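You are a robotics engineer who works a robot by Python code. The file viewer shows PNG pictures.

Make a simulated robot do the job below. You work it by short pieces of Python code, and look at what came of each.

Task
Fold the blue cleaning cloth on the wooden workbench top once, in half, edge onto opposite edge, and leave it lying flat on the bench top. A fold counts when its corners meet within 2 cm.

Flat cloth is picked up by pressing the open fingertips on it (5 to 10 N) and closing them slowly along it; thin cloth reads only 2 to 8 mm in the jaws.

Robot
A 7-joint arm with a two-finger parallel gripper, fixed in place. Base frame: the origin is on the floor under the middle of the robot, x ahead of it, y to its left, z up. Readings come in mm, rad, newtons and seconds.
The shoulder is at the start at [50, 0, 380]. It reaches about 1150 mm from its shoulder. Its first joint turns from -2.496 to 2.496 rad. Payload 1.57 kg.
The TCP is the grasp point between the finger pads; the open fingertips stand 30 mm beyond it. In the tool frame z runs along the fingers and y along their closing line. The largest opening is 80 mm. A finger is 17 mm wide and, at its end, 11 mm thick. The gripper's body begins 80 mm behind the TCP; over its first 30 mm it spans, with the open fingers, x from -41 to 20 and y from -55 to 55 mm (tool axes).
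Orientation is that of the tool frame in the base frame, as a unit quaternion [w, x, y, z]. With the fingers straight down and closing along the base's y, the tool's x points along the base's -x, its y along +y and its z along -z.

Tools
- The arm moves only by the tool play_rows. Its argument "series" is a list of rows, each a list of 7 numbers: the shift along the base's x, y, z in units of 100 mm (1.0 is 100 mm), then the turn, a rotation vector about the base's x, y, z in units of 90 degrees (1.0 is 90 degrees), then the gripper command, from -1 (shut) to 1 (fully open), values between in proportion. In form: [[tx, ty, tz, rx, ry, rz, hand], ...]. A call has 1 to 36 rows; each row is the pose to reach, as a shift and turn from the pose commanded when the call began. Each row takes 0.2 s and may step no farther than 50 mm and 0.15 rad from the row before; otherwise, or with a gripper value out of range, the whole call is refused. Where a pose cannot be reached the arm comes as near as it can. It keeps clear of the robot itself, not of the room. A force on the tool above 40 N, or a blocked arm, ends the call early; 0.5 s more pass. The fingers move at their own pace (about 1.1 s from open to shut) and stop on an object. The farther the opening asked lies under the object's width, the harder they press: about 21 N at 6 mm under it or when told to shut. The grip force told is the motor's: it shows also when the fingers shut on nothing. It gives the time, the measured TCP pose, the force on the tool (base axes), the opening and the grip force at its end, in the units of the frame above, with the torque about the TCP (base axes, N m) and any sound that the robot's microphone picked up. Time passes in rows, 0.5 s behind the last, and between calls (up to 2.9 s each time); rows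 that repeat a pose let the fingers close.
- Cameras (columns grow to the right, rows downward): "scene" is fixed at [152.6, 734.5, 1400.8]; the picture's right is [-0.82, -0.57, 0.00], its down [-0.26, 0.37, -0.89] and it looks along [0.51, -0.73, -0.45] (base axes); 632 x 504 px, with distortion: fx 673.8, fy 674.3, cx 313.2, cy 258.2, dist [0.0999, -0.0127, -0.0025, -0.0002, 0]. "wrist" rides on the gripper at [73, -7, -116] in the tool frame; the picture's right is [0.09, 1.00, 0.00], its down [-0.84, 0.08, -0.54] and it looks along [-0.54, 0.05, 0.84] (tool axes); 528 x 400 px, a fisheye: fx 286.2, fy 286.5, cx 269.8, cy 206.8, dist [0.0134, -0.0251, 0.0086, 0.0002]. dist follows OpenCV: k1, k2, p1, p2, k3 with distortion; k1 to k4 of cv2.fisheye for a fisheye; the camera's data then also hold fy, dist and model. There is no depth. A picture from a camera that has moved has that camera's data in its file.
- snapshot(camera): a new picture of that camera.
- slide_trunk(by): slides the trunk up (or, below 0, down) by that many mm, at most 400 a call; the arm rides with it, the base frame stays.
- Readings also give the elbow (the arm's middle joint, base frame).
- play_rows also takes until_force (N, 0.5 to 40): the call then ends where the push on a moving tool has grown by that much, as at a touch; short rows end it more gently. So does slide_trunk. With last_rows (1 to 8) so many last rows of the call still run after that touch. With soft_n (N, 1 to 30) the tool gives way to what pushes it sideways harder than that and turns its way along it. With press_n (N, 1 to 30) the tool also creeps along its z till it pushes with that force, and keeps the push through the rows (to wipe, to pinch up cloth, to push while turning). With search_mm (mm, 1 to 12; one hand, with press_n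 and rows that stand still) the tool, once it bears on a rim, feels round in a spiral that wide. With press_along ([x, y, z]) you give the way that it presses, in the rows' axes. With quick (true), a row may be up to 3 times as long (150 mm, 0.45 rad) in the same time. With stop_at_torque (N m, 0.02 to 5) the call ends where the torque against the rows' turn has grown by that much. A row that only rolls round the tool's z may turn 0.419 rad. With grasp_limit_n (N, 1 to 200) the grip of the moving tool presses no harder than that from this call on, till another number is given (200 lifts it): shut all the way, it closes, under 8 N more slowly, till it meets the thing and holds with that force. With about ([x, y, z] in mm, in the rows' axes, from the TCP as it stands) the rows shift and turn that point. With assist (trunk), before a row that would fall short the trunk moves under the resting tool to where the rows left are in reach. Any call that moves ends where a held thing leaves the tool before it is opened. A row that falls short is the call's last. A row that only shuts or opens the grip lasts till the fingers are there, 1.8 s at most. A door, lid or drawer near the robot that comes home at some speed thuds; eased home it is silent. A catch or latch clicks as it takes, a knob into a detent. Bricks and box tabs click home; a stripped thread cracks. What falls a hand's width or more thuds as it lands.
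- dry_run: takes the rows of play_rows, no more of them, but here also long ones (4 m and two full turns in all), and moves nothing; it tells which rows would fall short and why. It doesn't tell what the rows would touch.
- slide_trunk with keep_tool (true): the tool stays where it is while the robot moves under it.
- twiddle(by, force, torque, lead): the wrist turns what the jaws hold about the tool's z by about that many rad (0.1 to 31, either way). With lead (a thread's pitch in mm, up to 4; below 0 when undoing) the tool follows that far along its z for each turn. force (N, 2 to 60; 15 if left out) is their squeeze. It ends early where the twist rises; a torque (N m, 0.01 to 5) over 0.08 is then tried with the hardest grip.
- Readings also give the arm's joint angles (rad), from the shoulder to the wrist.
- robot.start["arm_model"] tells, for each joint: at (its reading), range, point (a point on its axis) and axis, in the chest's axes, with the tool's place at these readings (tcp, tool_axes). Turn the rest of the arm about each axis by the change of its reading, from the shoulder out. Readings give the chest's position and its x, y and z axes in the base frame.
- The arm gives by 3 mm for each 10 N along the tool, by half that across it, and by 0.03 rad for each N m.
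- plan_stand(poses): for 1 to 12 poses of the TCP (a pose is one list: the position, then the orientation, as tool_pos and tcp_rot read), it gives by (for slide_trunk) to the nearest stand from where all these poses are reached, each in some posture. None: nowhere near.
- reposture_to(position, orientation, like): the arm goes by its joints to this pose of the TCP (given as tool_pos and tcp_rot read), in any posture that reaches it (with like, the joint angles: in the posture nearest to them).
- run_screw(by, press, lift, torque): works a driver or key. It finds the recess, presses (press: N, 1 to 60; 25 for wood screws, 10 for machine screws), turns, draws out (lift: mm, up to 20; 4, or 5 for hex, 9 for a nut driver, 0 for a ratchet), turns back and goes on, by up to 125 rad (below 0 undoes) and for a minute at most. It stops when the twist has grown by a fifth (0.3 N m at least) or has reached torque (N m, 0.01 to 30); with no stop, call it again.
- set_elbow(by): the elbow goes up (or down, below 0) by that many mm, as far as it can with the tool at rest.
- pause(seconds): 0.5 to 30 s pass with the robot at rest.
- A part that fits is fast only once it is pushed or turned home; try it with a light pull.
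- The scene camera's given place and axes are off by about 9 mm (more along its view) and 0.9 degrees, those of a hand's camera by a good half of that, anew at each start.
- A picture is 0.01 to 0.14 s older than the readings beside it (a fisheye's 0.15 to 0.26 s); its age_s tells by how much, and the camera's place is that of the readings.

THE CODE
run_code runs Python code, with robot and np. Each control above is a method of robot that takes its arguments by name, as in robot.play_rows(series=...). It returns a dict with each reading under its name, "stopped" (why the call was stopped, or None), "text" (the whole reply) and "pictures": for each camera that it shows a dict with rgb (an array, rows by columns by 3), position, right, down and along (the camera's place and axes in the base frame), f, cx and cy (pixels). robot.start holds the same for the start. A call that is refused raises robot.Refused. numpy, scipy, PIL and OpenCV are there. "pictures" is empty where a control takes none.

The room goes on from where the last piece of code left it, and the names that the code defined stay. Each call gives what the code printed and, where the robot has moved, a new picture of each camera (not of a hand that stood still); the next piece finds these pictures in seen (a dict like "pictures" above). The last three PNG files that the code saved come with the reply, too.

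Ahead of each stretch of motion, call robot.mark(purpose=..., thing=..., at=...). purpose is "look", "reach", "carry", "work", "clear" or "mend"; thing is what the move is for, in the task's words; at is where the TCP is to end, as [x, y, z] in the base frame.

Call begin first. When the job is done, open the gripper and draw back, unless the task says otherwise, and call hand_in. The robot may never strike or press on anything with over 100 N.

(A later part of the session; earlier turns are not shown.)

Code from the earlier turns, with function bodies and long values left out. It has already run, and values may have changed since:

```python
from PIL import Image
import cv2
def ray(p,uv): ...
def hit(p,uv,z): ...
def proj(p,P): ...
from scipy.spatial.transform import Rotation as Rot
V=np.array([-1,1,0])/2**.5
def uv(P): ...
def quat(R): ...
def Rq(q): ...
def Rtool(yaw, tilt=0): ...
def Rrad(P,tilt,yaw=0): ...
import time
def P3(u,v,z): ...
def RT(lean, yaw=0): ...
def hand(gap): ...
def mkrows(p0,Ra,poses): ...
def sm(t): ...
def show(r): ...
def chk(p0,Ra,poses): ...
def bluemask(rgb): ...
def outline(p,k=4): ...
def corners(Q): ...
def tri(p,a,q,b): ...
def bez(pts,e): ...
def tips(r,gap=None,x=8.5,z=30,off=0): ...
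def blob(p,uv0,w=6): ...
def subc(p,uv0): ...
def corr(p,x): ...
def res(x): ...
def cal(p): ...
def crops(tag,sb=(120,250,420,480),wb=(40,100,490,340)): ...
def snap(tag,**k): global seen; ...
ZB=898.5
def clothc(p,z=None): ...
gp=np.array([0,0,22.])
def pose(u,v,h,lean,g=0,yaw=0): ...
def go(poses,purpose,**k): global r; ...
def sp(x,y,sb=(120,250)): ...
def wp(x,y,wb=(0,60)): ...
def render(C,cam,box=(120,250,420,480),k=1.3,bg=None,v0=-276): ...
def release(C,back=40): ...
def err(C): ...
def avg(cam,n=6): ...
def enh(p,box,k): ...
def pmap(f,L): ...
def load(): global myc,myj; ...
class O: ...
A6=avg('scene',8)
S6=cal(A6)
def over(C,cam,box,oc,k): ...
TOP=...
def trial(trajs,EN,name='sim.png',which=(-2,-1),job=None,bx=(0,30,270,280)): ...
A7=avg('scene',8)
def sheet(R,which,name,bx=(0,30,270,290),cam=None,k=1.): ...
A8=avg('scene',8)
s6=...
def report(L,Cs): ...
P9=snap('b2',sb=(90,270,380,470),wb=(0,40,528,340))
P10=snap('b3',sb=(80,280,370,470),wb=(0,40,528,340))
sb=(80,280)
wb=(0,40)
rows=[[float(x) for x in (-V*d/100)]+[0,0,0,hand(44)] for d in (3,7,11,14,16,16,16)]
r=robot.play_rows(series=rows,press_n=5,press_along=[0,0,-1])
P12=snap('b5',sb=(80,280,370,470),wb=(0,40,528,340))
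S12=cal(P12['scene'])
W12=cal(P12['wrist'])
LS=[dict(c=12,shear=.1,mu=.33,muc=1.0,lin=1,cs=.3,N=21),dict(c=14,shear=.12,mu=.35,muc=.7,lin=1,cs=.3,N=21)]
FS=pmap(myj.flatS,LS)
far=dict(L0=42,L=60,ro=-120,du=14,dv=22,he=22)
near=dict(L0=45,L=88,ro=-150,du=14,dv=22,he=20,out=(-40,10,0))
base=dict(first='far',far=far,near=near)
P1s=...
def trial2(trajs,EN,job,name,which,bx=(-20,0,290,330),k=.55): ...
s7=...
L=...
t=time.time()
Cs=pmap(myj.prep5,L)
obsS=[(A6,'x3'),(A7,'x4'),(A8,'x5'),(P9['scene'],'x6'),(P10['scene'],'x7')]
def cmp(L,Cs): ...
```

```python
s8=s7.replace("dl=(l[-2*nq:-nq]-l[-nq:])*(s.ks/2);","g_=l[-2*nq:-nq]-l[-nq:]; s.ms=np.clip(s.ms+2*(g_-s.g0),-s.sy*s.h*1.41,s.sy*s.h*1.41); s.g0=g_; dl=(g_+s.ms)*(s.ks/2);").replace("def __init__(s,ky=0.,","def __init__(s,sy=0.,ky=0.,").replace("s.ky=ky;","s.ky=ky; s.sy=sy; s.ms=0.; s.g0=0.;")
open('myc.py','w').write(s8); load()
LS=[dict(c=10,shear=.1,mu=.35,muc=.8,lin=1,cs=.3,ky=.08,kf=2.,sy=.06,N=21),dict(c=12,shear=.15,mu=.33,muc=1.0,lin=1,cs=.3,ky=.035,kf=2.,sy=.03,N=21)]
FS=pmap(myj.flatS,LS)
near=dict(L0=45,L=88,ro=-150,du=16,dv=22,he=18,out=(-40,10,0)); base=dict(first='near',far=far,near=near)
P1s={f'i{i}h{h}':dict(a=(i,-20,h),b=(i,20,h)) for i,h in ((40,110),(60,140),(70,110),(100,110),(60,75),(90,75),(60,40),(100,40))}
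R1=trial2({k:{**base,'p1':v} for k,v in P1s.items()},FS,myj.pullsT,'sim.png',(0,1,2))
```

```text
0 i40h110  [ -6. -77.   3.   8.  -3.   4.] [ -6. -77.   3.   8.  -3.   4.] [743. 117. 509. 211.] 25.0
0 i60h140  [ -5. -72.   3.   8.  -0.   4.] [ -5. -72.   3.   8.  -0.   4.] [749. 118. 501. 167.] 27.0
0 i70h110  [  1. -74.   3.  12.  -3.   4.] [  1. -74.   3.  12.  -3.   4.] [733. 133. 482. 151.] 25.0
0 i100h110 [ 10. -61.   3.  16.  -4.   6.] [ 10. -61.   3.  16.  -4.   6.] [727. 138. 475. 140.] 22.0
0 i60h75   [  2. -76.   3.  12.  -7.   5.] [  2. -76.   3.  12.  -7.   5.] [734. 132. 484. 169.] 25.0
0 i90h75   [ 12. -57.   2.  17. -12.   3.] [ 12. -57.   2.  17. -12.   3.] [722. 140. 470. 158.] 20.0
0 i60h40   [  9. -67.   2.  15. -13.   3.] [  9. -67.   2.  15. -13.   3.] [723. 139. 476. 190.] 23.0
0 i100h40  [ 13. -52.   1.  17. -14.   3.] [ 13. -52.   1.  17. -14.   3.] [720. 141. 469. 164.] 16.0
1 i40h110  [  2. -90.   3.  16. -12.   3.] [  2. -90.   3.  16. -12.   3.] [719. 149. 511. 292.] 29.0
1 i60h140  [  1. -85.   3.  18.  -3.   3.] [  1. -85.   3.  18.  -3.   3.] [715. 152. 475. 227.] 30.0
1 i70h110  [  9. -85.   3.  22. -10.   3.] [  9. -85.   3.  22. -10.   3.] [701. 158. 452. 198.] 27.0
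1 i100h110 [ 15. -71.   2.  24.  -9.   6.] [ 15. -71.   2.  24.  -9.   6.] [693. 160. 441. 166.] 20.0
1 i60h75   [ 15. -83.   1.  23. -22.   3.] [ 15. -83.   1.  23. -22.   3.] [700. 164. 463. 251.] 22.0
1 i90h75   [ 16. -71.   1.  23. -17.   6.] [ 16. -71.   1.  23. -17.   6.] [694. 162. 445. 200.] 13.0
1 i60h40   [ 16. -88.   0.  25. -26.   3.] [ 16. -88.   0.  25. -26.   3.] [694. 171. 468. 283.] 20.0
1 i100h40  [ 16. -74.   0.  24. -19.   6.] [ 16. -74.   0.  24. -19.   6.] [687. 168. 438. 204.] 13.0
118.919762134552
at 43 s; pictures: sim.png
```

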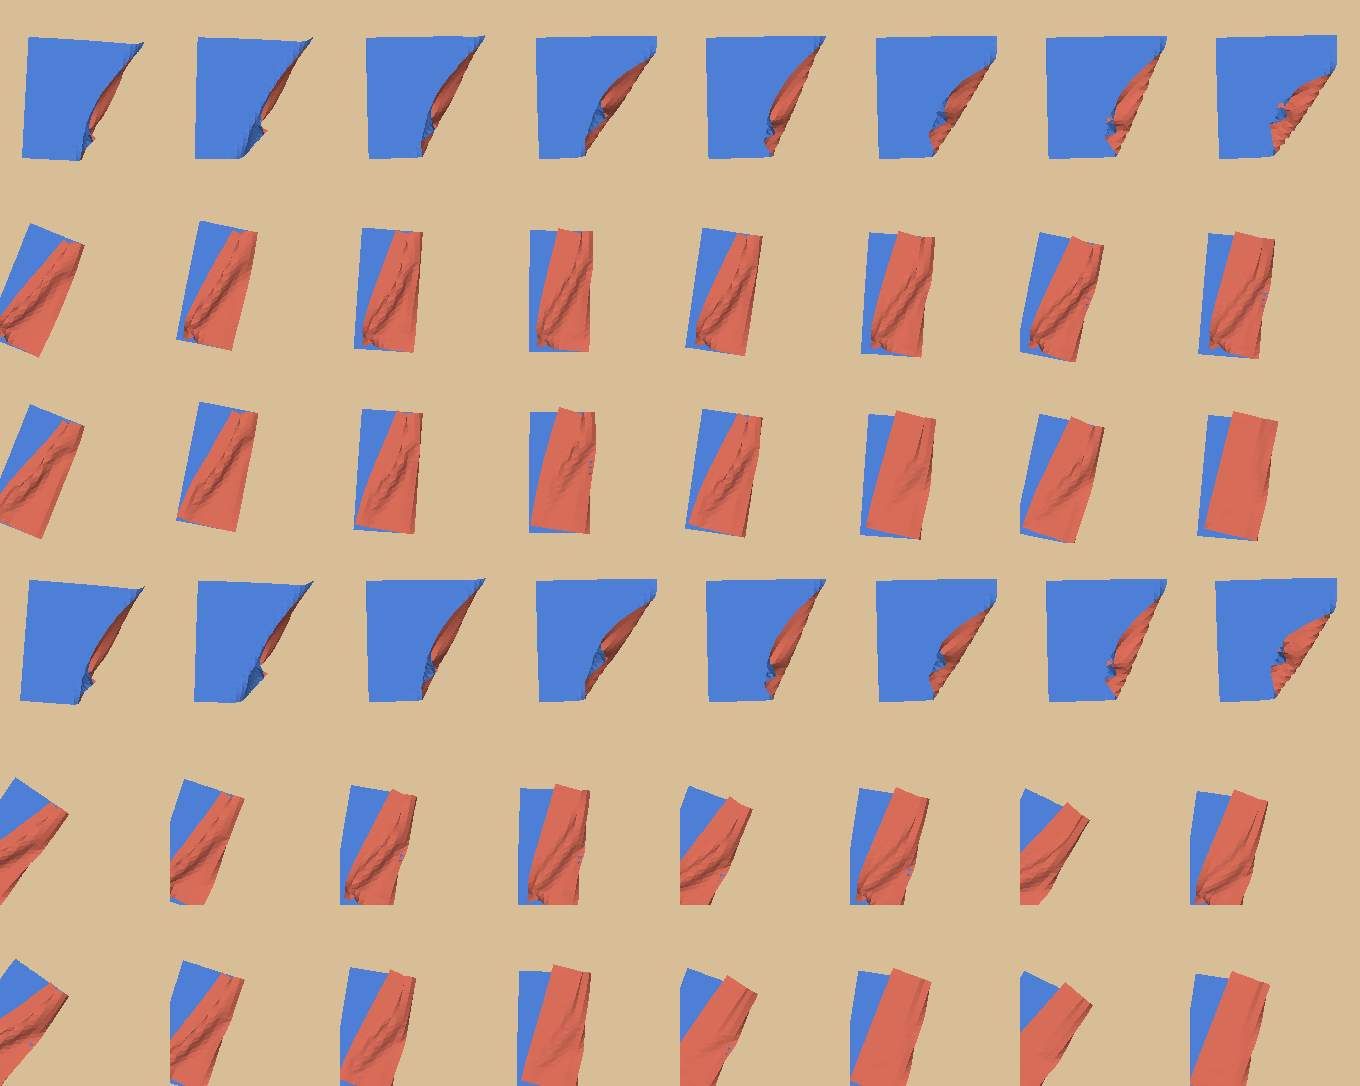

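```python
open('myj.py','a').write('''
def mid(a):
    C,p=a; C=mk(C); N=C.N; h0=C.h; X=C.x.reshape(N,N,3); fi=p.get('fi',.5)*(N-1); i0=int(fi); w_=fi-i0
    at=lambda j:X[i0,j]*(1-w_)+X[i0+1,j]*w_
    gap=p.get('gap',26); y0=p.get('y0',0); a=np.radians(y0); e2=np.array([-np.sin(a),np.cos(a),0]); e1=np.array([np.cos(a),np.sin(a),0])
    q=at(0)+np.array([0,p.get('ins',22),0]); rel=C.x-q; k=np.nonzero((abs(rel@e1)<h0*1.05)&(abs(rel@e2)<gap/2+5))[0]
    C.fix=k; x0=C.x[k].copy(); w=(x0-q)@e2
    def fn(t):
        f=1-0.88*t; wi=np.clip(w,-gap/2,gap/2); y=x0+((f-1)*wi)[:,None]*e2; y[:,2]+=(gap/2-abs(wi))*np.sqrt(1-f*f); return y,None
    C.run(.3,lambda t:fn(t**1.5)); L0=p['L0']
    R=RR(L0,y0); o=np.array([q[0],q[1],0])+R@[8.5,0,-8]; k=k[abs(w)<15]; C.fix=k; C.loc=(C.x[k]-o)@R; s=o.copy(); st={}
    def fn(t):
        t=.5*t+.5*t*t*(3-2*t)
        e=at(N-1)*[1,1,0]+[p.get('du',0),-p['dv'],p['he']]; st['e']=e if 'e' not in st else st['e']+0.05*(e-st['e']); e=st['e']
        g=myc.bez([s,s+np.array(p['a']),e+np.array(p['b']),e],t); tr=min(1,t/p.get('tr',1))
        an=[L0+(p['L']-L0)*min(1,2*t),y0+(p.get('y1',0)-y0)*tr,p['ro']*tr]; R=RR(*an); C.g6=np.r_[g,an]
        return g+C.loc@R.T,myc.fbox(g,R)
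    C.run(1.1,lambda t:fn(t*.5)); xm=C.x.copy(); C.run(1.1,lambda t:fn(.5+t*.5)); C.run(.15,lambda t:fn(1)); x=C.x.copy(); e1=errT(C)
    release6(C,d=p.get('out',(0,60,10)),gap=p.get('og',12))
    return e1,errT(C),C.cor()[[0,2]].copy(),[xm,x,C.x.copy()],C.__dict__
''')
load()
b=dict(L0=55,L=62,ro=-130,dv=22,he=22,tr=.5,y1=-10)
H=lambda h:dict(a=(0,20,h),b=(0,-30,h))
tr={'h25':{**b,**H(15)},'h50':{**b,**H(45)},'h90':{**b,**H(100)},'r90':{**b,**H(30),'ro':-90,'y1':-25},'r170':{**b,**H(30),'ro':-170,'y1':0},'fast':{**b,**H(30),'tr':.25},'late':{**b,**H(45),'tr':1},'L45':{**b,**H(30),'L0':40}}
RM=trial2(tr,FS,myj.mid,'sim.png',(0,1,2),bx=(-10,20,280,310),k=.58)
```

```text
0 h25      [  -5.  -48.    6.   50. -112.   11.] [  -1.  -50.    6.   39. -112.    6.] [748. 158. 496. 136.] 27.0
0 h50      [ -14.  -57.    6.   81. -122.   17.] [  -2.  -43.    6.   74. -121.   15.] [757. 122. 505. 121.] 31.0
0 h90      [ -64.  -97.    9.  108. -123.   19.] [ -55.  -96.    8.  108. -124.   16.] [757. 115. 505. 117.] 29.0
0 r90      [-15. -77.   6.  27. -93.   6.] [-11. -77.   6.  19. -92.   6.] [754. 137. 502. 127.] 17.0
0 r170     [ -13.  -54.   14.   89. -121.   18.] [  -3.  -46.    6.   80. -121.   17.] [757. 120. 504. 119.] 34.0
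0 fast     [ -30.  -84.   30.   72. -122.   19.] [ -27.  -78.   30.   70. -125.   19.] [752. 146. 500. 129.] 36.0
0 late     [ -13.  -57.   11.   68. -118.   15.] [  -2.  -46.    6.   54. -122.   11.] [757. 135. 505. 131.] 25.0
0 L45      [ -21.  -66.    6.   80. -129.   17.] [ -12.  -60.    6.   72. -130.   10.] [758. 134. 506. 133.] 29.0
1 h25      [  -8.  -53.   19.   52. -114.   11.] [  -3.    3.    2.   51. -110.    8.] [746. 162. 495. 133.] 23.0
1 h50      [ -18.  -56.   26.   79. -125.   18.] [  -3.    7.    1.   76. -123.   16.] [756. 127. 503. 122.] 24.0
1 h90      [ -43.  -81.    6.  115. -126.   19.] [  -6.   10.    1.  114. -129.   18.] [758. 115. 505. 117.] 27.0
1 r90      [ -15.  -77.    6.   38. -104.    9.] [ -10.  -76.    6.   29. -101.    7.] [752. 141. 500. 129.] 24.0
1 r170     [  -8.    6.    3.   90. -121.   18.] [  -5.    5.    3.   85. -123.   17.] [756. 122. 503. 119.] 26.0
1 fast     [  -6.    4.    3.   80. -128.   16.] [  -4.    4.    3.   79. -131.    9.] [753. 142. 501. 132.] 24.0
1 late     [ -27.  -72.   16.   73. -123.   15.] [  -3.    4.    1.   70. -122.   13.] [758. 140. 506. 138.] 24.0
1 L45      [ -20.  -49.   31.   82. -131.   16.] [  -9.   11.    1.   79. -133.   12.] [757. 139. 505. 133.] 23.0
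124.80821061134338
at 43 s; pictures: sim.png
```

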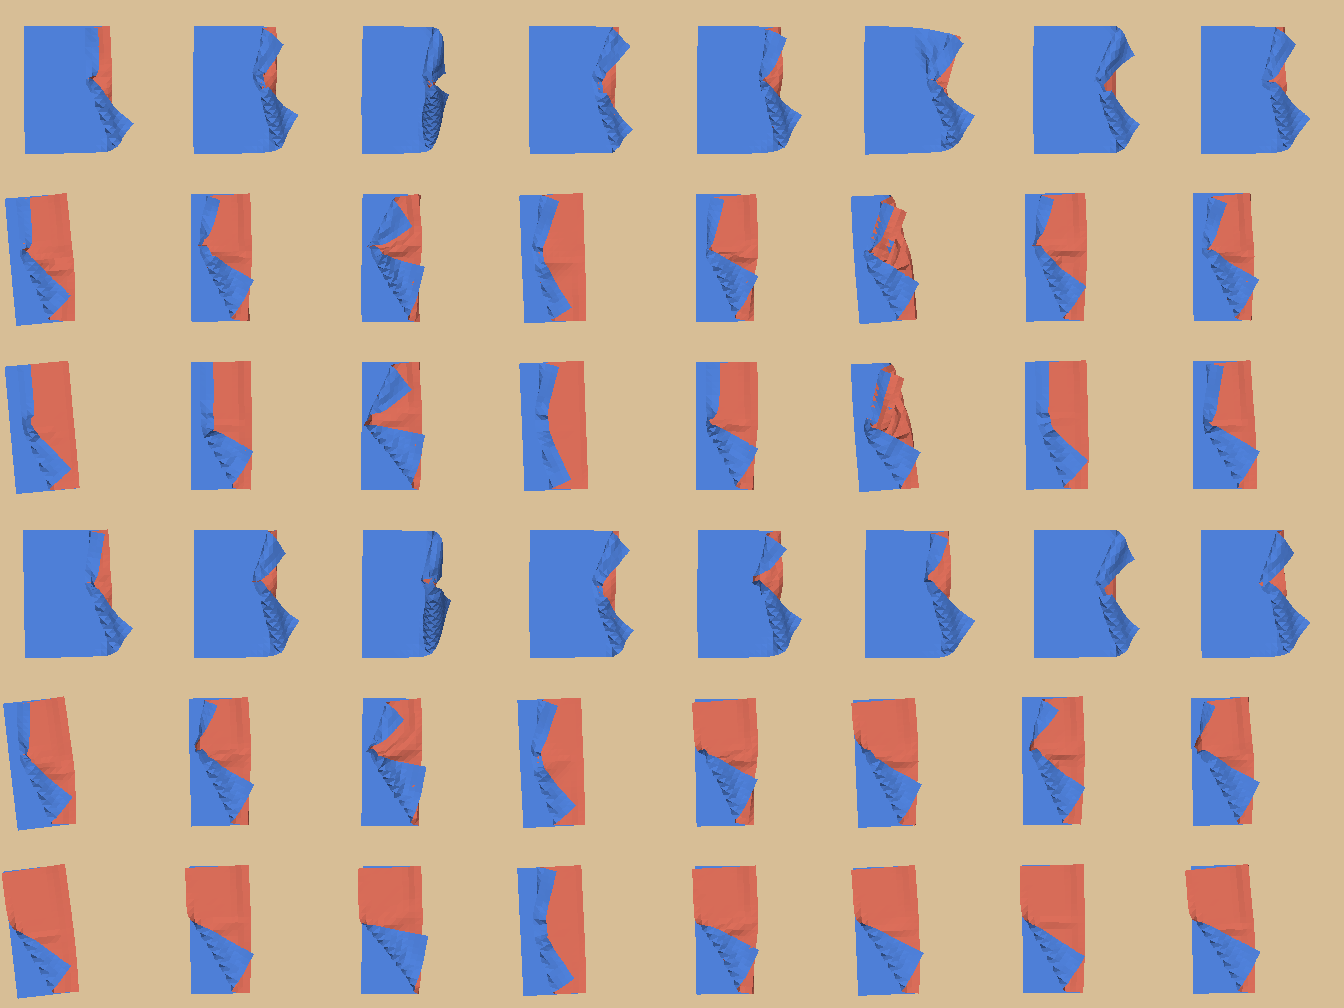

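```python
load()
b=dict(L0=45,L=62,ro=-140,dv=20,he=22,tr=.8,y1=0,y0=-10)
def Hh(i,h,bi=None): return dict(a=(-i,20,h),b=(-(i if bi is None else bi),-20,h))
tr={}
for fi in (0.07,0.2):
    for i,h in ((30,110),(70,110),(60,60),(100,130)): tr[f'f{fi}i{i}h{h}']={**b,'fi':fi,**Hh(i,h)}
RM=trial2(tr,FS,myj.mid,'sim.png',(0,1,2),bx=(-10,20,280,310),k=.58)
```

```text
0 f0.07i30h110 [ -10.  -22.   24.  103. -155.    3.] [  -6.  -31.   20.  102. -159.    3.] [709. 265. 526.  92.] 33.0
0 f0.07i70h110 [  -6.  -30.   15.  102. -160.    4.] [  -5.  -33.   20.  100. -162.    3.] [745. 244. 528. 115.] 33.0
0 f0.07i60h60 [ -15.  -48.   12.   43. -140.   27.] [  -9.  -57.   15.   41. -143.   25.] [693. 297. 529. 106.] 25.0
0 f0.07i100h130 [   0.  -27.   14.  105. -157.    4.] [   8.  -34.   21.  104. -159.    4.] [774. 188. 532. 119.] 38.0
0 f0.2i30h110 [ -18.    8.    7.  109. -196.    0.] [ -11.    4.    7.  105. -198.    0.] [785. 147. 533. 134.] 25.0
0 f0.2i70h110 [   0.  -22.    7.  121. -180.   19.] [  -6.  -16.    3.  123. -182.   16.] [769. 119. 516. 125.] 32.0
0 f0.2i60h60 [  -6.   -1.    7.  133. -144.    3.] [ -19.   18.    8.  140. -144.    4.] [785. 125. 533. 137.] 28.0
0 f0.2i100h130 [  -6.  -24.   13.  129. -182.   14.] [ -14.  -17.   13.  131. -185.   15.] [794.  80. 550. 146.] 26.0
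1 f0.07i30h110 [ -15.  -22.   24.   99. -165.   18.] [ -13.  -41.    8.   98. -167.   18.] [680. 292. 526.  93.] 35.0
1 f0.07i70h110 [ -11.  -26.   24.   53. -184.    0.] [  -4.  -34.   23.   52. -185.    0.] [718. 276. 526. 113.] 23.0
1 f0.07i60h60 [ -20.  -53.   12.   39. -146.   36.] [ -11.  -51.   21.   40. -144.   36.] [656. 328. 530. 109.] 36.0
1 f0.07i100h130 [  -7.  -27.   17.   89. -178.   23.] [  -2.  -35.   20.   92. -177.   21.] [778. 224. 544. 129.] 34.0
1 f0.2i30h110 [ -30.   12.    3.  101. -192.    0.] [ -19.    8.   10.   97. -195.    0.] [796. 146. 544. 141.] 24.0
1 f0.2i70h110 [  -6.  -17.    3.  114. -184.   13.] [ -15.  -10.    3.  116. -185.   14.] [785. 108. 535. 137.] 36.0
1 f0.2i60h60 [ -17.   12.   16.  110. -183.   18.] [ -15.   13.    6.  118. -181.   20.] [799. 136. 547. 146.] 29.0
1 f0.2i100h130 [  -8.  -43.   14.  107. -173.   13.] [  -9.  -44.    9.  108. -173.   18.] [774. 108. 522. 128.] 43.0
105.18353939056396
at 43 s; pictures: sim.png
```

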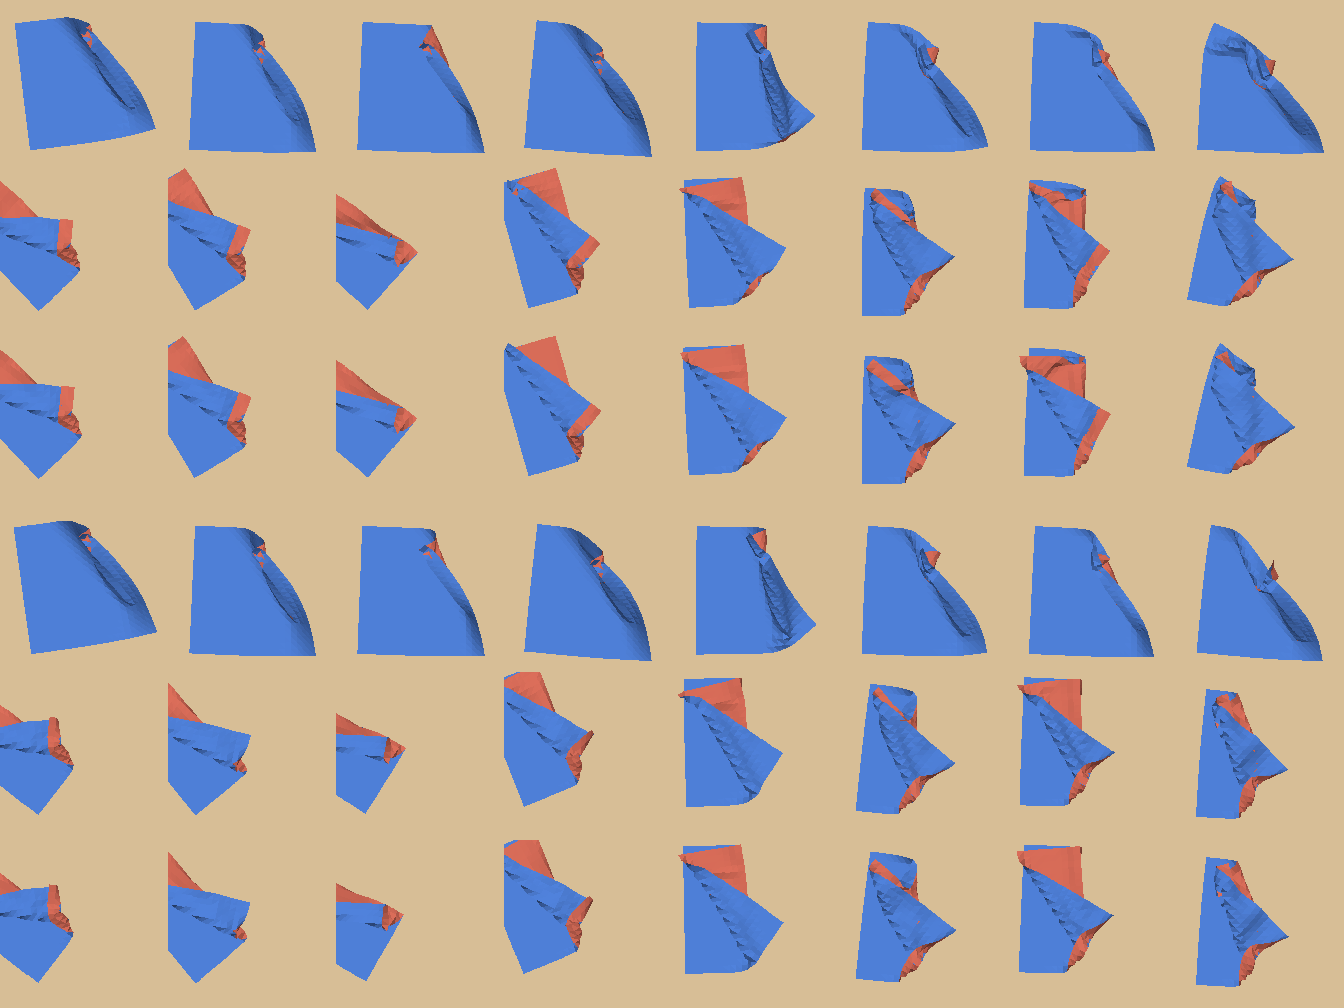

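```python
load()
LS3=LS+[dict(c=13,shear=.1,mu=.33,muc=.8,lin=1,cs=.3,ky=.01,kf=2.,sy=.01,N=23)]
FS=pmap(myj.flatS,LS3)
b=dict(L0=45,L=57,ro=-140,dv=24,he=22,tr=.8,y1=0,y0=-10,du=6)
tr={'f.2':{**b,'fi':.2,**Hh(10,110)},'f.25':{**b,'fi':.25,**Hh(10,110)},'f.3':{**b,'fi':.3,**Hh(0,110)},'f.25low':{**b,'fi':.25,**Hh(10,65)},
    'f.25hi':{**b,'fi':.25,**Hh(0,140)},'f.25r170':{**b,'fi':.25,**Hh(10,100),'ro':-170,'L':52},'f.25r110':{**b,'fi':.25,**Hh(10,100),'ro':-110,'y1':-20},'f.15':{**b,'fi':.15,**Hh(25,120)}}
RM=trial2(tr,FS,myj.mid,'sim.png',(1,2),bx=(-10,20,280,310),k=.58)
```

```text
0 f.2      [  -6.    9.    8.  119. -190.    0.] [   5.    6.   17.  117. -189.    0.] [764. 121. 512. 117.] 26.0
0 f.25     [ -19.  -39.    3.  118. -182.    0.] [ -17.  -35.    6.  117. -181.    0.] [764. 123. 511. 117.] 28.0
0 f.3      [  -2.  -40.   11.  130. -177.    0.] [   3.  -42.    8.  129. -177.    0.] [763. 117. 510. 119.] 24.0
0 f.25low  [  -5.  -41.   23.   99. -185.    0.] [  -5.  -43.   24.   92. -188.    0.] [771. 185. 526. 123.] 28.0
0 f.25hi   [ -35.   -3.    3.  129. -176.    0.] [ -31.   -7.    3.  130. -176.    0.] [763. 118. 511. 100.] 41.0
0 f.25r170 [ -35.  -19.    3.  125. -178.    0.] [ -30.  -21.    3.  123. -177.    0.] [765. 123. 513. 118.] 37.0
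0 f.25r110 [ -16.  -66.    6.  101. -183.    0.] [  -4.  -43.    6.   97. -186.    0.] [784. 136. 532. 136.] 28.0
0 f.15     [  -8.   -5.   18.   96. -197.    0.] [  -4.  -11.   23.   90. -200.    0.] [762. 178. 520. 106.] 26.0
1 f.2      [ -13.    1.   10.  102. -194.    0.] [  -7.   -2.   15.   98. -198.    0.] [766. 190. 526. 112.] 26.0
1 f.25     [  -5.    8.    3.  119. -182.    0.] [  -1.   10.    4.  118. -182.    0.] [765. 119. 512. 119.] 23.0
1 f.3      [  -7.   -8.    3.  123. -175.    0.] [  -3.    6.    3.  120. -177.    0.] [764. 118. 511. 119.] 24.0
1 f.25low  [ -12.    3.    5.   95. -183.    0.] [  -9.    1.    8.   91. -186.    0.] [773. 184. 528. 124.] 25.0
1 f.25hi   [  -9.    6.    7.  129. -175.    0.] [  -8.   16.    6.  129. -175.    0.] [764. 119. 512.  98.] 31.0
1 f.25r170 [ -21.    0.    6.  122. -178.    0.] [ -17.    6.    7.  118. -180.    0.] [766. 130. 514. 114.] 32.0
1 f.25r110 [   0.   -7.   21.  105. -186.    0.] [  -4.    0.    8.  102. -189.    0.] [774. 150. 523. 129.] 25.0
1 f.15     [ -10.   -3.   17.   94. -196.    0.] [  -3.   -9.   21.   90. -200.    0.] [760. 185. 521. 103.] 28.0
2 f.2      [ -24.   -8.    3.  104. -193.    0.] [  -7.   -5.   13.  102. -198.    0.] [773. 171. 528. 111.] 27.0
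2 f.25     [ -21.  -27.    6.  118. -182.    0.] [ -21.  -24.    3.  117. -184.    0.] [764. 127. 513. 113.] 27.0
2 f.3      [ -44.  -18.    3.  127. -175.    0.] [ -44.  -14.    3.  128. -176.    0.] [762. 118. 509. 114.] 31.0
2 f.25low  [ -32.  -65.    3.  105. -184.    0.] [ -31.  -74.    3.  102. -190.    0.] [780. 150. 529. 127.] 30.0
2 f.25hi   [ -25.  -28.    3.  129. -177.    0.] [ -36.  -23.    3.  129. -177.    0.] [769. 116. 518.  89.] 31.0
2 f.25r170 [ -60.  -18.    3.  120. -180.    0.] [ -61.  -16.    3.  119. -181.    0.] [766. 132. 515. 111.] 33.0
2 f.25r110 [ -16.  -13.    4.  109. -188.    0.] [  -5.    2.    4.  107. -191.    0.] [769. 137. 517. 124.] 22.0
2 f.15     [ -13.   -4.    9.  100. -198.   -0.] [  -2.   -5.   15.  100. -201.   -0.] [775. 167. 529. 112.] 23.0
159.10030603408813
at 43 s; pictures: sim.png
```

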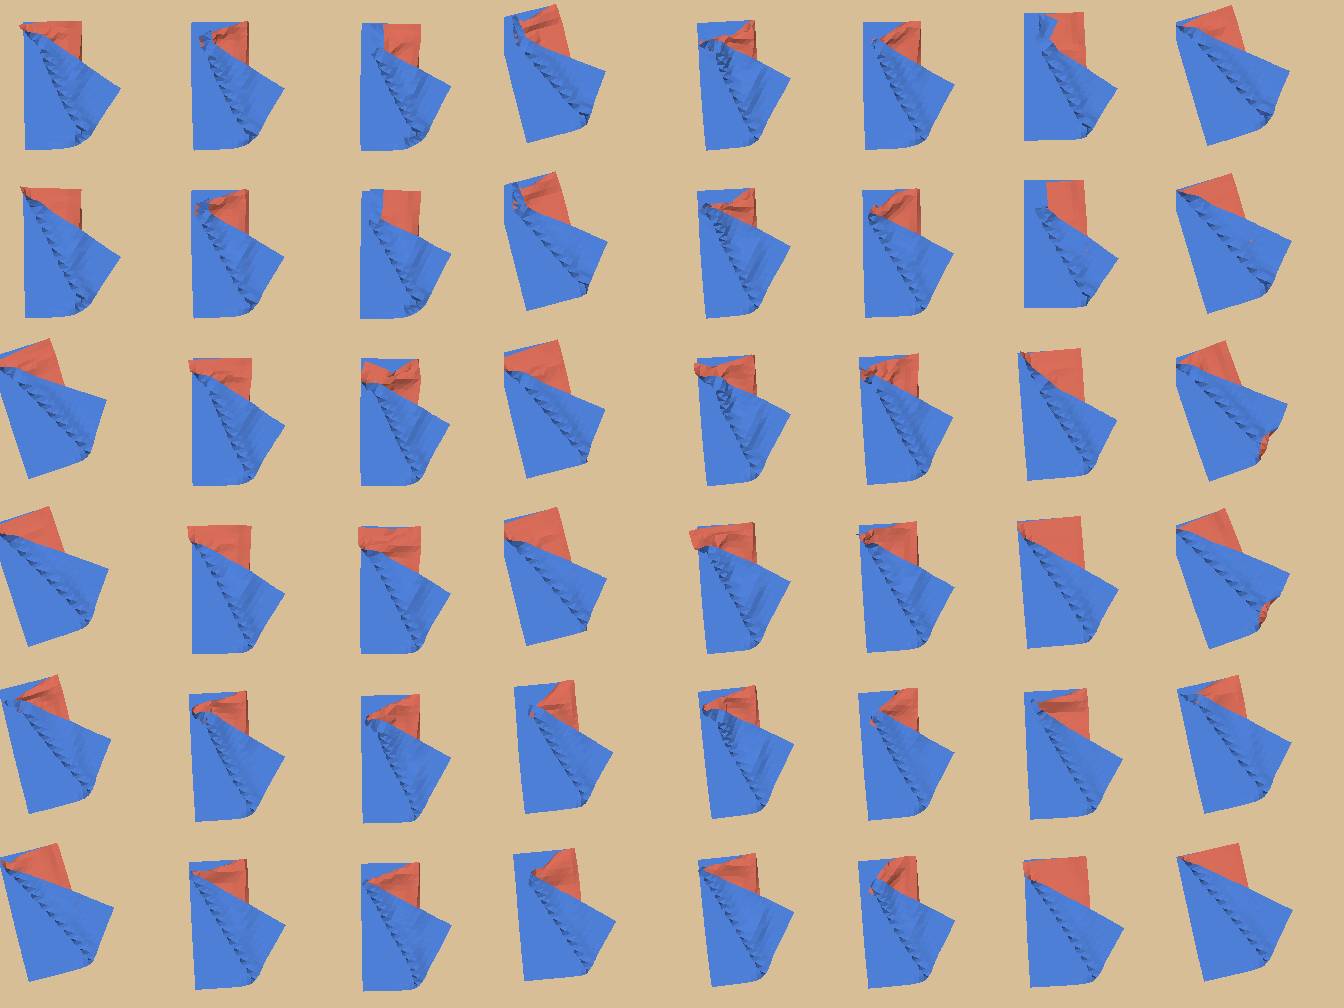

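```python
load()
S1s=[RM[i*8+j][4] for i in range(3) for j in (0,7)]
near=dict(L0=45,L=88,ro=-150,du=16,dv=22,he=18,out=(-40,10,0),y0=-20); base=dict(first='far',far=far,near=near)
P2={'h130':dict(a=(0,0,130),b=(10,20,130)),'h90':dict(a=(0,-10,90),b=(10,30,90)),'h50':dict(a=(0,-20,45),b=(10,40,45)),'in':dict(a=(20,-40,110),b=(50,0,110)),'out':dict(a=(-50,10,110),b=(-10,60,110))}
R2=trial2({k:{**base,'p2':v} for k,v in P2.items()},S1s,myj.secondT,'sim.png',(2,),bx=(-40,20,250,310),k=.75)
```

```text
0 h130     [   5.    6.   17.  117. -189.    0.] [ -16. -100.   10.   14.  -20.   40.] [752. 116. 502. 143.] 40.0
0 h90      [   5.    6.   17.  117. -189.    0.] [ -9. -78.   6.  -4. -76.   6.] [756. 122. 504. 120.] 15.0
0 h50      [   5.    6.   17.  117. -189.    0.] [-11. -90.   6.  -8. -62.   3.] [763. 121. 511. 119.] 15.0
0 in       [   5.    6.   17.  117. -189.    0.] [-11.  23.   0. -10.   0.   5.] [760. 124. 508. 113.] 24.0
0 out      [   5.    6.   17.  117. -189.    0.] [ -45. -172.    0.   25.  -20.   38.] [728. 115. 479. 152.] 38.0
1 h130     [  -4.  -11.   23.   90. -200.    0.] [ -16. -113.   12.   20.  -19.   37.] [740. 148. 492. 196.] 37.0
1 h90      [  -4.  -11.   23.   90. -200.    0.] [-21. -91.   7.  16. -25.  19.] [756. 168. 507. 133.] 24.0
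1 h50      [  -4.  -11.   23.   90. -200.    0.] [ -8. -86.   6.  -3. -83.   7.] [751. 166. 500. 146.] 15.0
1 in       [  -4.  -11.   23.   90. -200.    0.] [ -5.   3.   2.  19. -12.  15.] [749. 172. 499. 134.] 15.0
1 out      [  -4.  -11.   23.   90. -200.    0.] [ -39. -163.   -0.   27.  -18.   35.] [739. 143. 489. 175.] 35.0
2 h130     [  -7.   -2.   15.   98. -198.    0.] [ -20. -116.   12.    9.  -24.   38.] [742. 153. 501. 226.] 38.0
2 h90      [  -7.   -2.   15.   98. -198.    0.] [-23.  -1.  28.  13. -24.  19.] [759. 172. 507. 163.] 28.0
2 h50      [  -7.   -2.   15.   98. -198.    0.] [ -9.   6.   2.  33. -31.   9.] [750. 174. 499. 156.] 19.0
2 in       [  -7.   -2.   15.   98. -198.    0.] [ -8.   4.   3.  35. -23.  11.] [743. 184. 497. 130.] 17.0
2 out      [  -7.   -2.   15.   98. -198.    0.] [ -30. -116.   15.    7.   -4.    4.] [771. 138. 531. 214.] 35.0
3 h130     [  -3.   -9.   21.   90. -200.    0.] [-28. -99.  10.  -1.  -7.   6.] [762. 156. 510. 176.] 28.0
3 h90      [  -3.   -9.   21.   90. -200.    0.] [-35. -82.   6.  11. -24.  19.] [760. 168. 508. 156.] 24.0
3 h50      [  -3.   -9.   21.   90. -200.    0.] [-15. -85.   6.  17. -11.  16.] [744. 163. 492. 158.] 30.0
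3 in       [  -3.   -9.   21.   90. -200.    0.] [-11.   7.   3.  22. -15.  20.] [745. 178. 499. 120.] 20.0
3 out      [  -3.   -9.   21.   90. -200.    0.] [ -28. -111.   14.    4.   -7.   10.] [765. 135. 516. 177.] 31.0
4 h130     [  -7.   -5.   13.  102. -198.    0.] [-10.   8.   2. -10. -11.   2.] [772. 159. 521. 151.] 11.0
4 h90      [  -7.   -5.   13.  102. -198.    0.] [-10.   8.   2. -10. -12.   2.] [775. 167. 526. 128.] 11.0
4 h50      [  -7.   -5.   13.  102. -198.    0.] [-8.  7.  2. -7. -9.  2.] [773. 169. 526. 119.] 11.0
4 in       [  -7.   -5.   13.  102. -198.    0.] [-6.  6.  3. -6. -8.  2.] [771. 171. 526. 113.] 11.0
4 out      [  -7.   -5.   13.  102. -198.    0.] [ -37. -137.   11.   -8.  -20.   21.] [773. 151. 522. 161.] 24.0
5 h130     [  -2.   -5.   15.  100. -201.   -0.] [ -47. -127.   12.   -4.   -3.    3.] [770. 158. 519. 148.] 23.0
5 h90      [  -2.   -5.   15.  100. -201.   -0.] [-6.  4.  3. -6. -7.  2.] [776. 163. 527. 130.] 11.0
5 h50      [  -2.   -5.   15.  100. -201.   -0.] [-5.  3.  3. -5. -5.  2.] [774. 165. 526. 121.] 11.0
5 in       [  -2.   -5.   15.  100. -201.   -0.] [-2.  1.  3. -1. -1.  3.] [770. 167. 524. 114.] 9.0
5 out      [  -2.   -5.   15.  100. -201.   -0.] [ -65. -188.   -0.  -12.  -35.   21.] [770. 154. 519. 145.] 21.0
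236.86661434173584
at 43 s; pictures: sim.png
```

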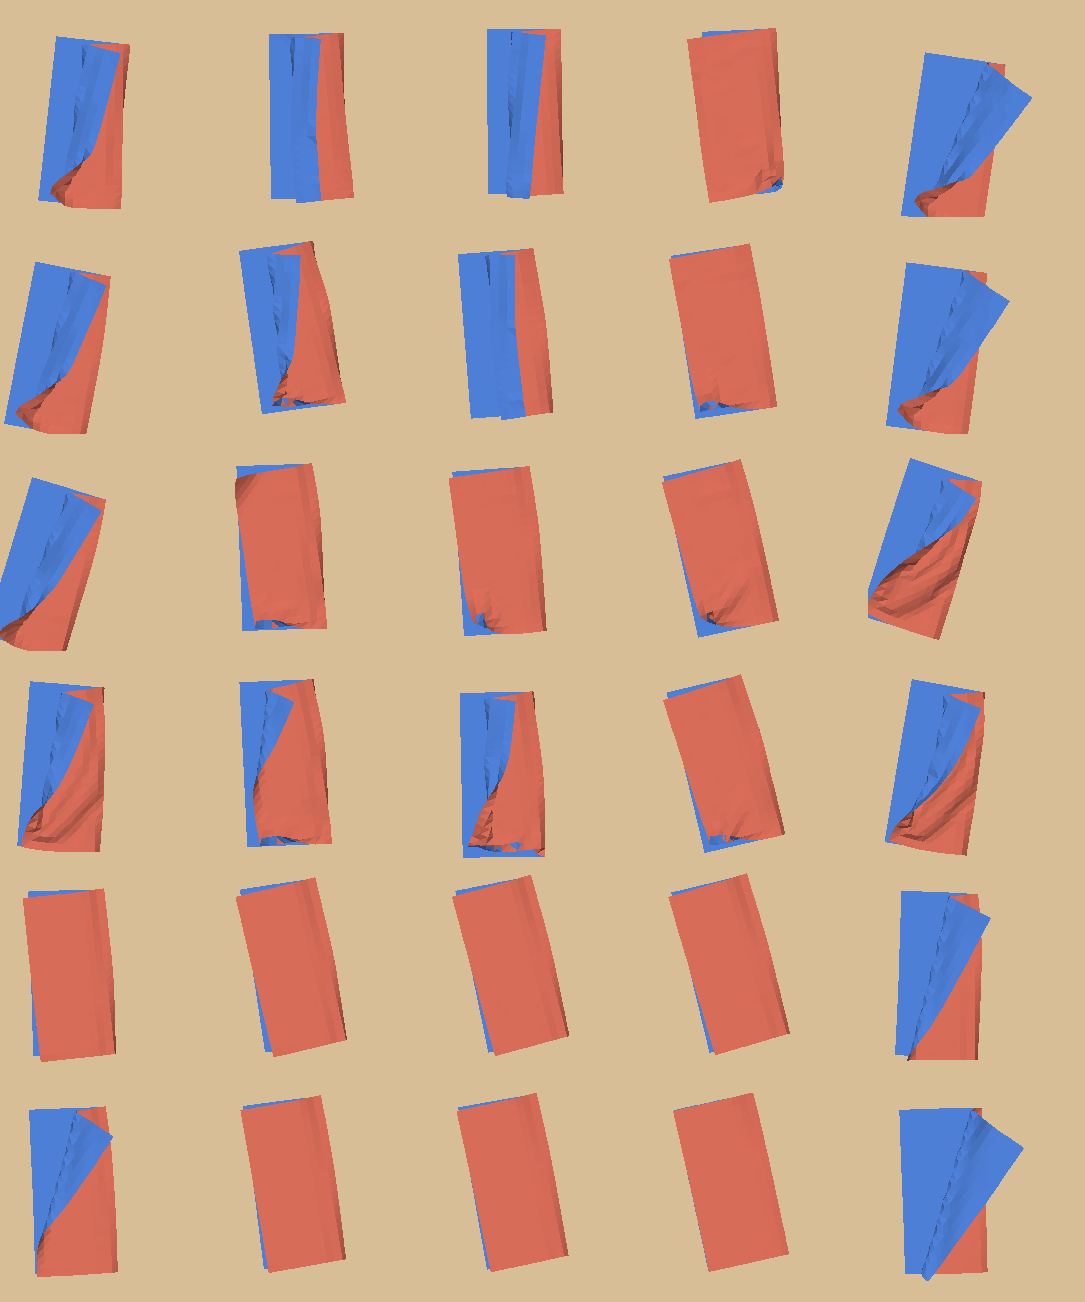

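```python
load()
b=dict(L0=57,L=62,ro=-130,dv=24,he=24,tr=.9,y1=-5,y0=-10,du=8,fi=.2)
tr={'A':{**b,**Hh(15,115)},'f.17':{**b,'fi':.17,**Hh(25,125)},'r110':{**b,**Hh(15,115),'ro':-110,'y1':-20},'r150':{**b,**Hh(15,115),'ro':-150,'y1':5,'L':58},
    'lateH':{**b,'a':(-10,10,100),'b':(-25,-10,135)},'earlyH':{**b,'a':(-10,20,140),'b':(-10,-35,100)},'f.23':{**b,'fi':.23,**Hh(5,115)},'he32':{**b,**Hh(15,110),'he':32}}
RM2=trial2(tr,FS,myj.mid,'sim.png',(1,2),bx=(-10,20,280,310),k=.58)
```

```text
0 A        [   3.    2.   21.  107. -184.    0.] [  -2.   15.   18.  105. -185.    0.] [766. 129. 514. 118.] 26.0
0 f.17     [ -10.  -47.   11.   85. -186.    0.] [  -9.  -52.    8.   81. -190.    0.] [781. 180. 537. 116.] 30.0
0 r110     [   8.  -18.   33.   99. -181.    0.] [ -16.   20.   11.   99. -181.    0.] [769. 129. 517. 121.] 25.0
0 r150     [  -2.    9.   10.  116. -185.    0.] [   3.   12.   16.  114. -185.    0.] [765. 127. 513. 116.] 26.0
0 lateH    [   9.   -8.   24.  114. -184.    0.] [  -4.   21.   16.  110. -185.    0.] [764. 120. 512. 120.] 25.0
0 earlyH   [  -0.   -6.   21.  111. -197.    0.] [  -4.   -4.   17.  107. -201.    0.] [768. 163. 520. 117.] 27.0
0 f.23     [ -39.  -12.   14.  101. -190.    0.] [  -4.  -16.   21.  100. -192.    0.] [779. 187. 537. 116.] 26.0
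0 he32     [   4.    2.   30.  115. -185.    0.] [  -4.   21.   17.  116. -183.    0.] [765. 123. 513. 119.] 27.0
1 A        [   1.    4.   24.  109. -184.    0.] [   1.   15.   18.  106. -185.    0.] [765. 124. 513. 117.] 26.0
1 f.17     [ -11.   -5.   15.   89. -191.    0.] [  -2.   -9.   21.   86. -194.    0.] [786. 181. 542. 119.] 28.0
1 r110     [   8.  -15.   33.  100. -179.    0.] [  -2.   16.   19.  100. -180.    0.] [766. 126. 514. 118.] 26.0
1 r150     [  -2.    9.   11.  117. -185.    0.] [   4.   13.   13.  115. -186.    0.] [765. 127. 514. 115.] 23.0
1 lateH    [   5.   -0.   24.  113. -183.    0.] [  -4.   22.   13.  112. -183.    0.] [764. 120. 512. 119.] 25.0
1 earlyH   [  -2.   -6.   21.  104. -194.    0.] [  -4.   -1.   10.  103. -195.    0.] [770. 171. 524. 117.] 25.0
1 f.23     [  -9.  -31.    3.  114. -182.    0.] [ -13.  -38.    3.  113. -183.    0.] [766. 124. 515. 109.] 29.0
1 he32     [   2.    5.   33.  115. -184.    0.] [  -3.   22.   13.  114. -183.    0.] [764. 124. 513. 118.] 25.0
2 A        [ -10.  -28.    3.  106. -190.    0.] [  -3.   -0.    8.  103. -195.    0.] [781. 163. 532. 122.] 22.0
2 f.17     [  -3.   -5.   16.  100. -196.    0.] [  -1.   -5.   15.   99. -199.    0.] [775. 159. 526. 118.] 23.0
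2 r110     [ -12.  -51.    6.  107. -185.   -0.] [ -12.  -48.    7.  105. -193.   -0.] [772. 135. 520. 122.] 42.0
2 r150     [ -10.    6.    3.  109. -182.    0.] [   7.    9.    8.  111. -182.    0.] [768. 142. 518. 110.] 22.0
2 lateH    [ -10.   -5.    5.  111. -182.    0.] [   5.    9.    9.  110. -183.    0.] [765. 127. 513. 116.] 22.0
2 earlyH   [ -13.  -30.    3.  106. -192.    0.] [ -10.  -36.    5.  103. -196.    0.] [778. 156. 530. 111.] 32.0
2 f.23     [   7.   -3.   14.  120. -183.    0.] [   8.    7.    7.  118. -184.    0.] [763. 118. 511. 118.] 22.0
2 he32     [  -7.  -10.    5.  109. -181.   -0.] [   6.    8.   10.  108. -183.   -0.] [766. 135. 515. 114.] 23.0
150.52515935897827
at 43 s; pictures: sim.png
```

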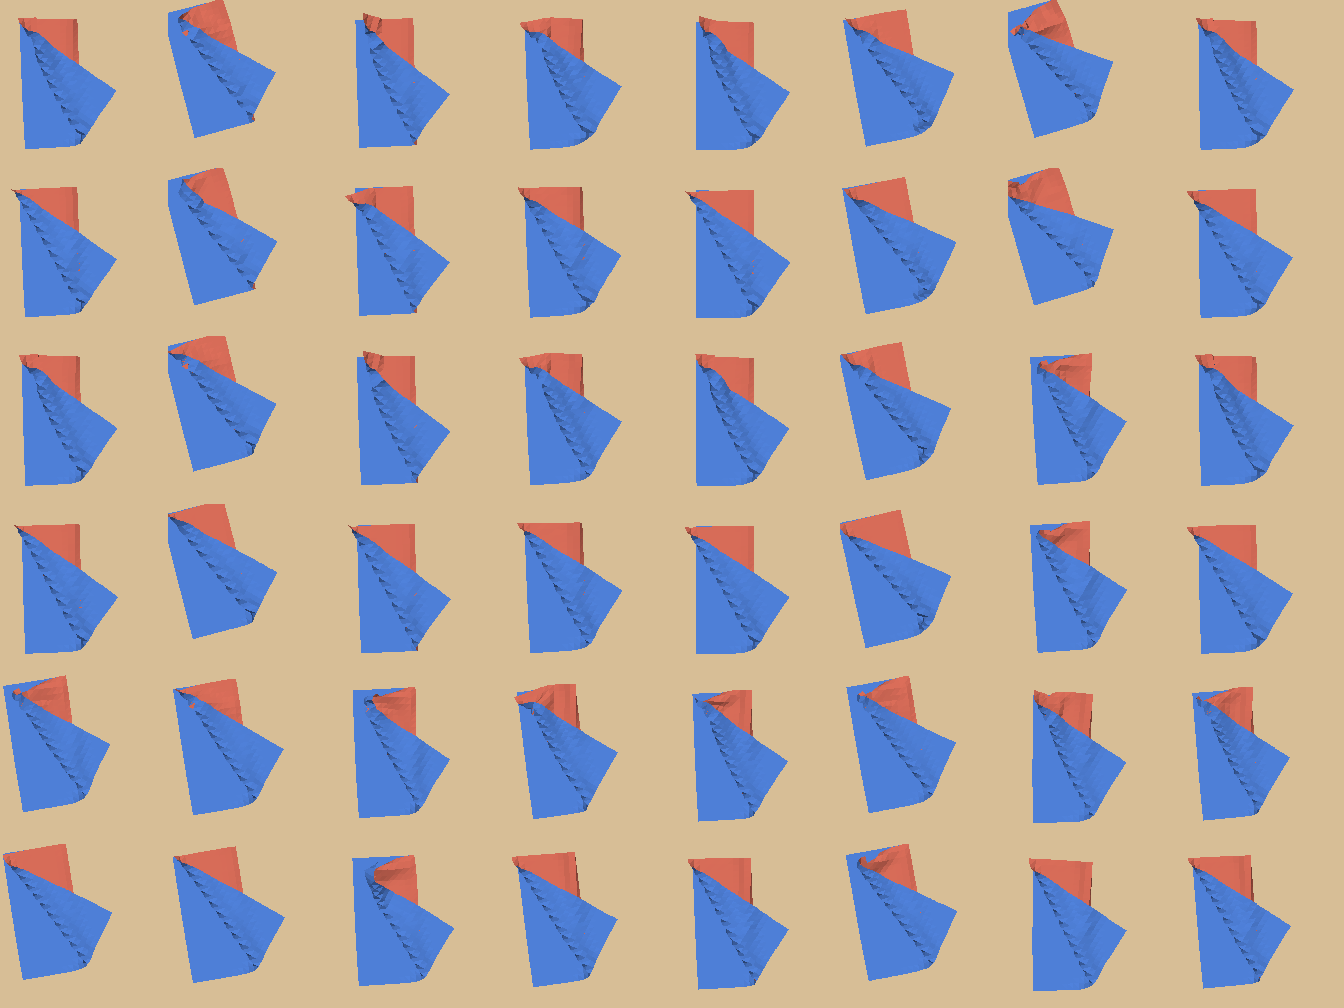

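```python
np.set_printoptions(precision=1,suppress=True)
def RT3(lean,yaw=0,roll=0): return RT(lean,yaw)@Rot.from_euler('z',roll,degrees=True).as_matrix()
def pose6(u,v,h,lean,yaw,roll,g):
    R=RT3(lean,yaw,roll); return (P3(u,v,ZB+h)-R@gp,R,g)
def boxpts(lo,hi): return np.array([[x,y,z] for x in (lo[0],(lo[0]+hi[0])/2,hi[0]) for y in (lo[1],(lo[1]+hi[1])/2,hi[1]) for z in (lo[2],(lo[2]+hi[2])/2,hi[2])],float)
ring=np.array([[np.cos(a),np.sin(a)] for a in np.linspace(0,2*np.pi,16,endpoint=False)])
PARTS={'body':np.vstack([boxpts((-41,-55,-110),(20,55,-80)),boxpts((-41,-45,-135),(30,45,-110))]),
       'cam':boxpts((58,-27,-150),(108,13,-108)),
       'wrist':np.vstack([np.c_[ring*rr,np.full(16,z)] for rr,z in ((42,-140),(48,-170),(55,-215),(55,-260))])}
def clear(poses):
    out={}
    for P,R,g in poses:
        parts=dict(PARTS); parts['fing']=boxpts((-9,-g/2-16,-80),(9,g/2+16,-20))
        for n,X in parts.items():
            Q=uv(P+X@R.T)-[0,0,ZB]
            d={'flask':(np.hypot(Q[:,0]-633,Q[:,1]+531)-70-np.where(Q[:,2]>110,14,0)).min(),
               'pot':np.maximum(np.hypot(Q[:,0]-808,Q[:,1]+492)-66,Q[:,2]-120).min(),
               'bench':np.maximum(Q[:,2],443-Q[:,0]).min(),
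               'scale':np.max([Q[:,2]-22,-88-Q[:,1],Q[:,0]-695,465-Q[:,0]],0).min()}
            for o,x in d.items():
                if x<out.get(o,(1e9,))[0]: out[o]=(round(x),n)
    print('room',out); return min(v[0] for v in out.values())
g0=uv(np.array(r['tool_pos'])+Rq(r['tcp_rot'])@gp)[0]-[0,0,ZB]; print(g0)
poses=[]
for i in range(1,13):
    t=i/12; e=.4*t+.6*sm(t); q=bez([g0,g0+[0,0,55],(690,-375,62),(668,-390,45)],e)
    poses.append(pose6(*q,44+11*e,-10*e,0,44 if i<4 else 28))
if clear(poses)>10: go(poses,'reach')
P13=snap('h1',sb=(80,270,370,470),wb=(0,40,528,340))
```

```text
[ 739.2 -293.3   14.6]
room {'flask': (25, 'body'), 'pot': (112, 'fing'), 'bench': (45, 'fing'), 'scale': (150, 'body')}
max step 17.46195901688605 0.027927959996253384
t: 46.3
tool_pos: [734.0, 186.5, 952.2]
tcp_rot: [-0.141, 0.849, 0.265, 0.436]
contact_force: [0.7, -0.6, 0.4]
wrist_torque: [-0.02, 0.03, -0.03]
finger_gap: 28.4
grip_force: 0.1
joint angles: [-0.08, 0.152, -0.007, 0.182, 0.482, 0.374, 2.613]
elbow: [330.5, 25.7, 1044.2]
joints allow a turn about the tool's z of: [0.349, -5.585]
trunk travel left (down, up): [-200.0, 10.0]
chest position: [1.9, 1.5, 564.3]
chest axes: [[1.0, 0.0, -0.0019], [0.0, 1.0, -0.0014], [0.0019, 0.0014, 1.0]]
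uvz [[ 650.9 -387.1  952.2]] stopped None
grip pt [[ 668.5 -390.2   40.9]]
at 46 s; pictures: scene, wrist, s_h1.png, w_h1.png
```

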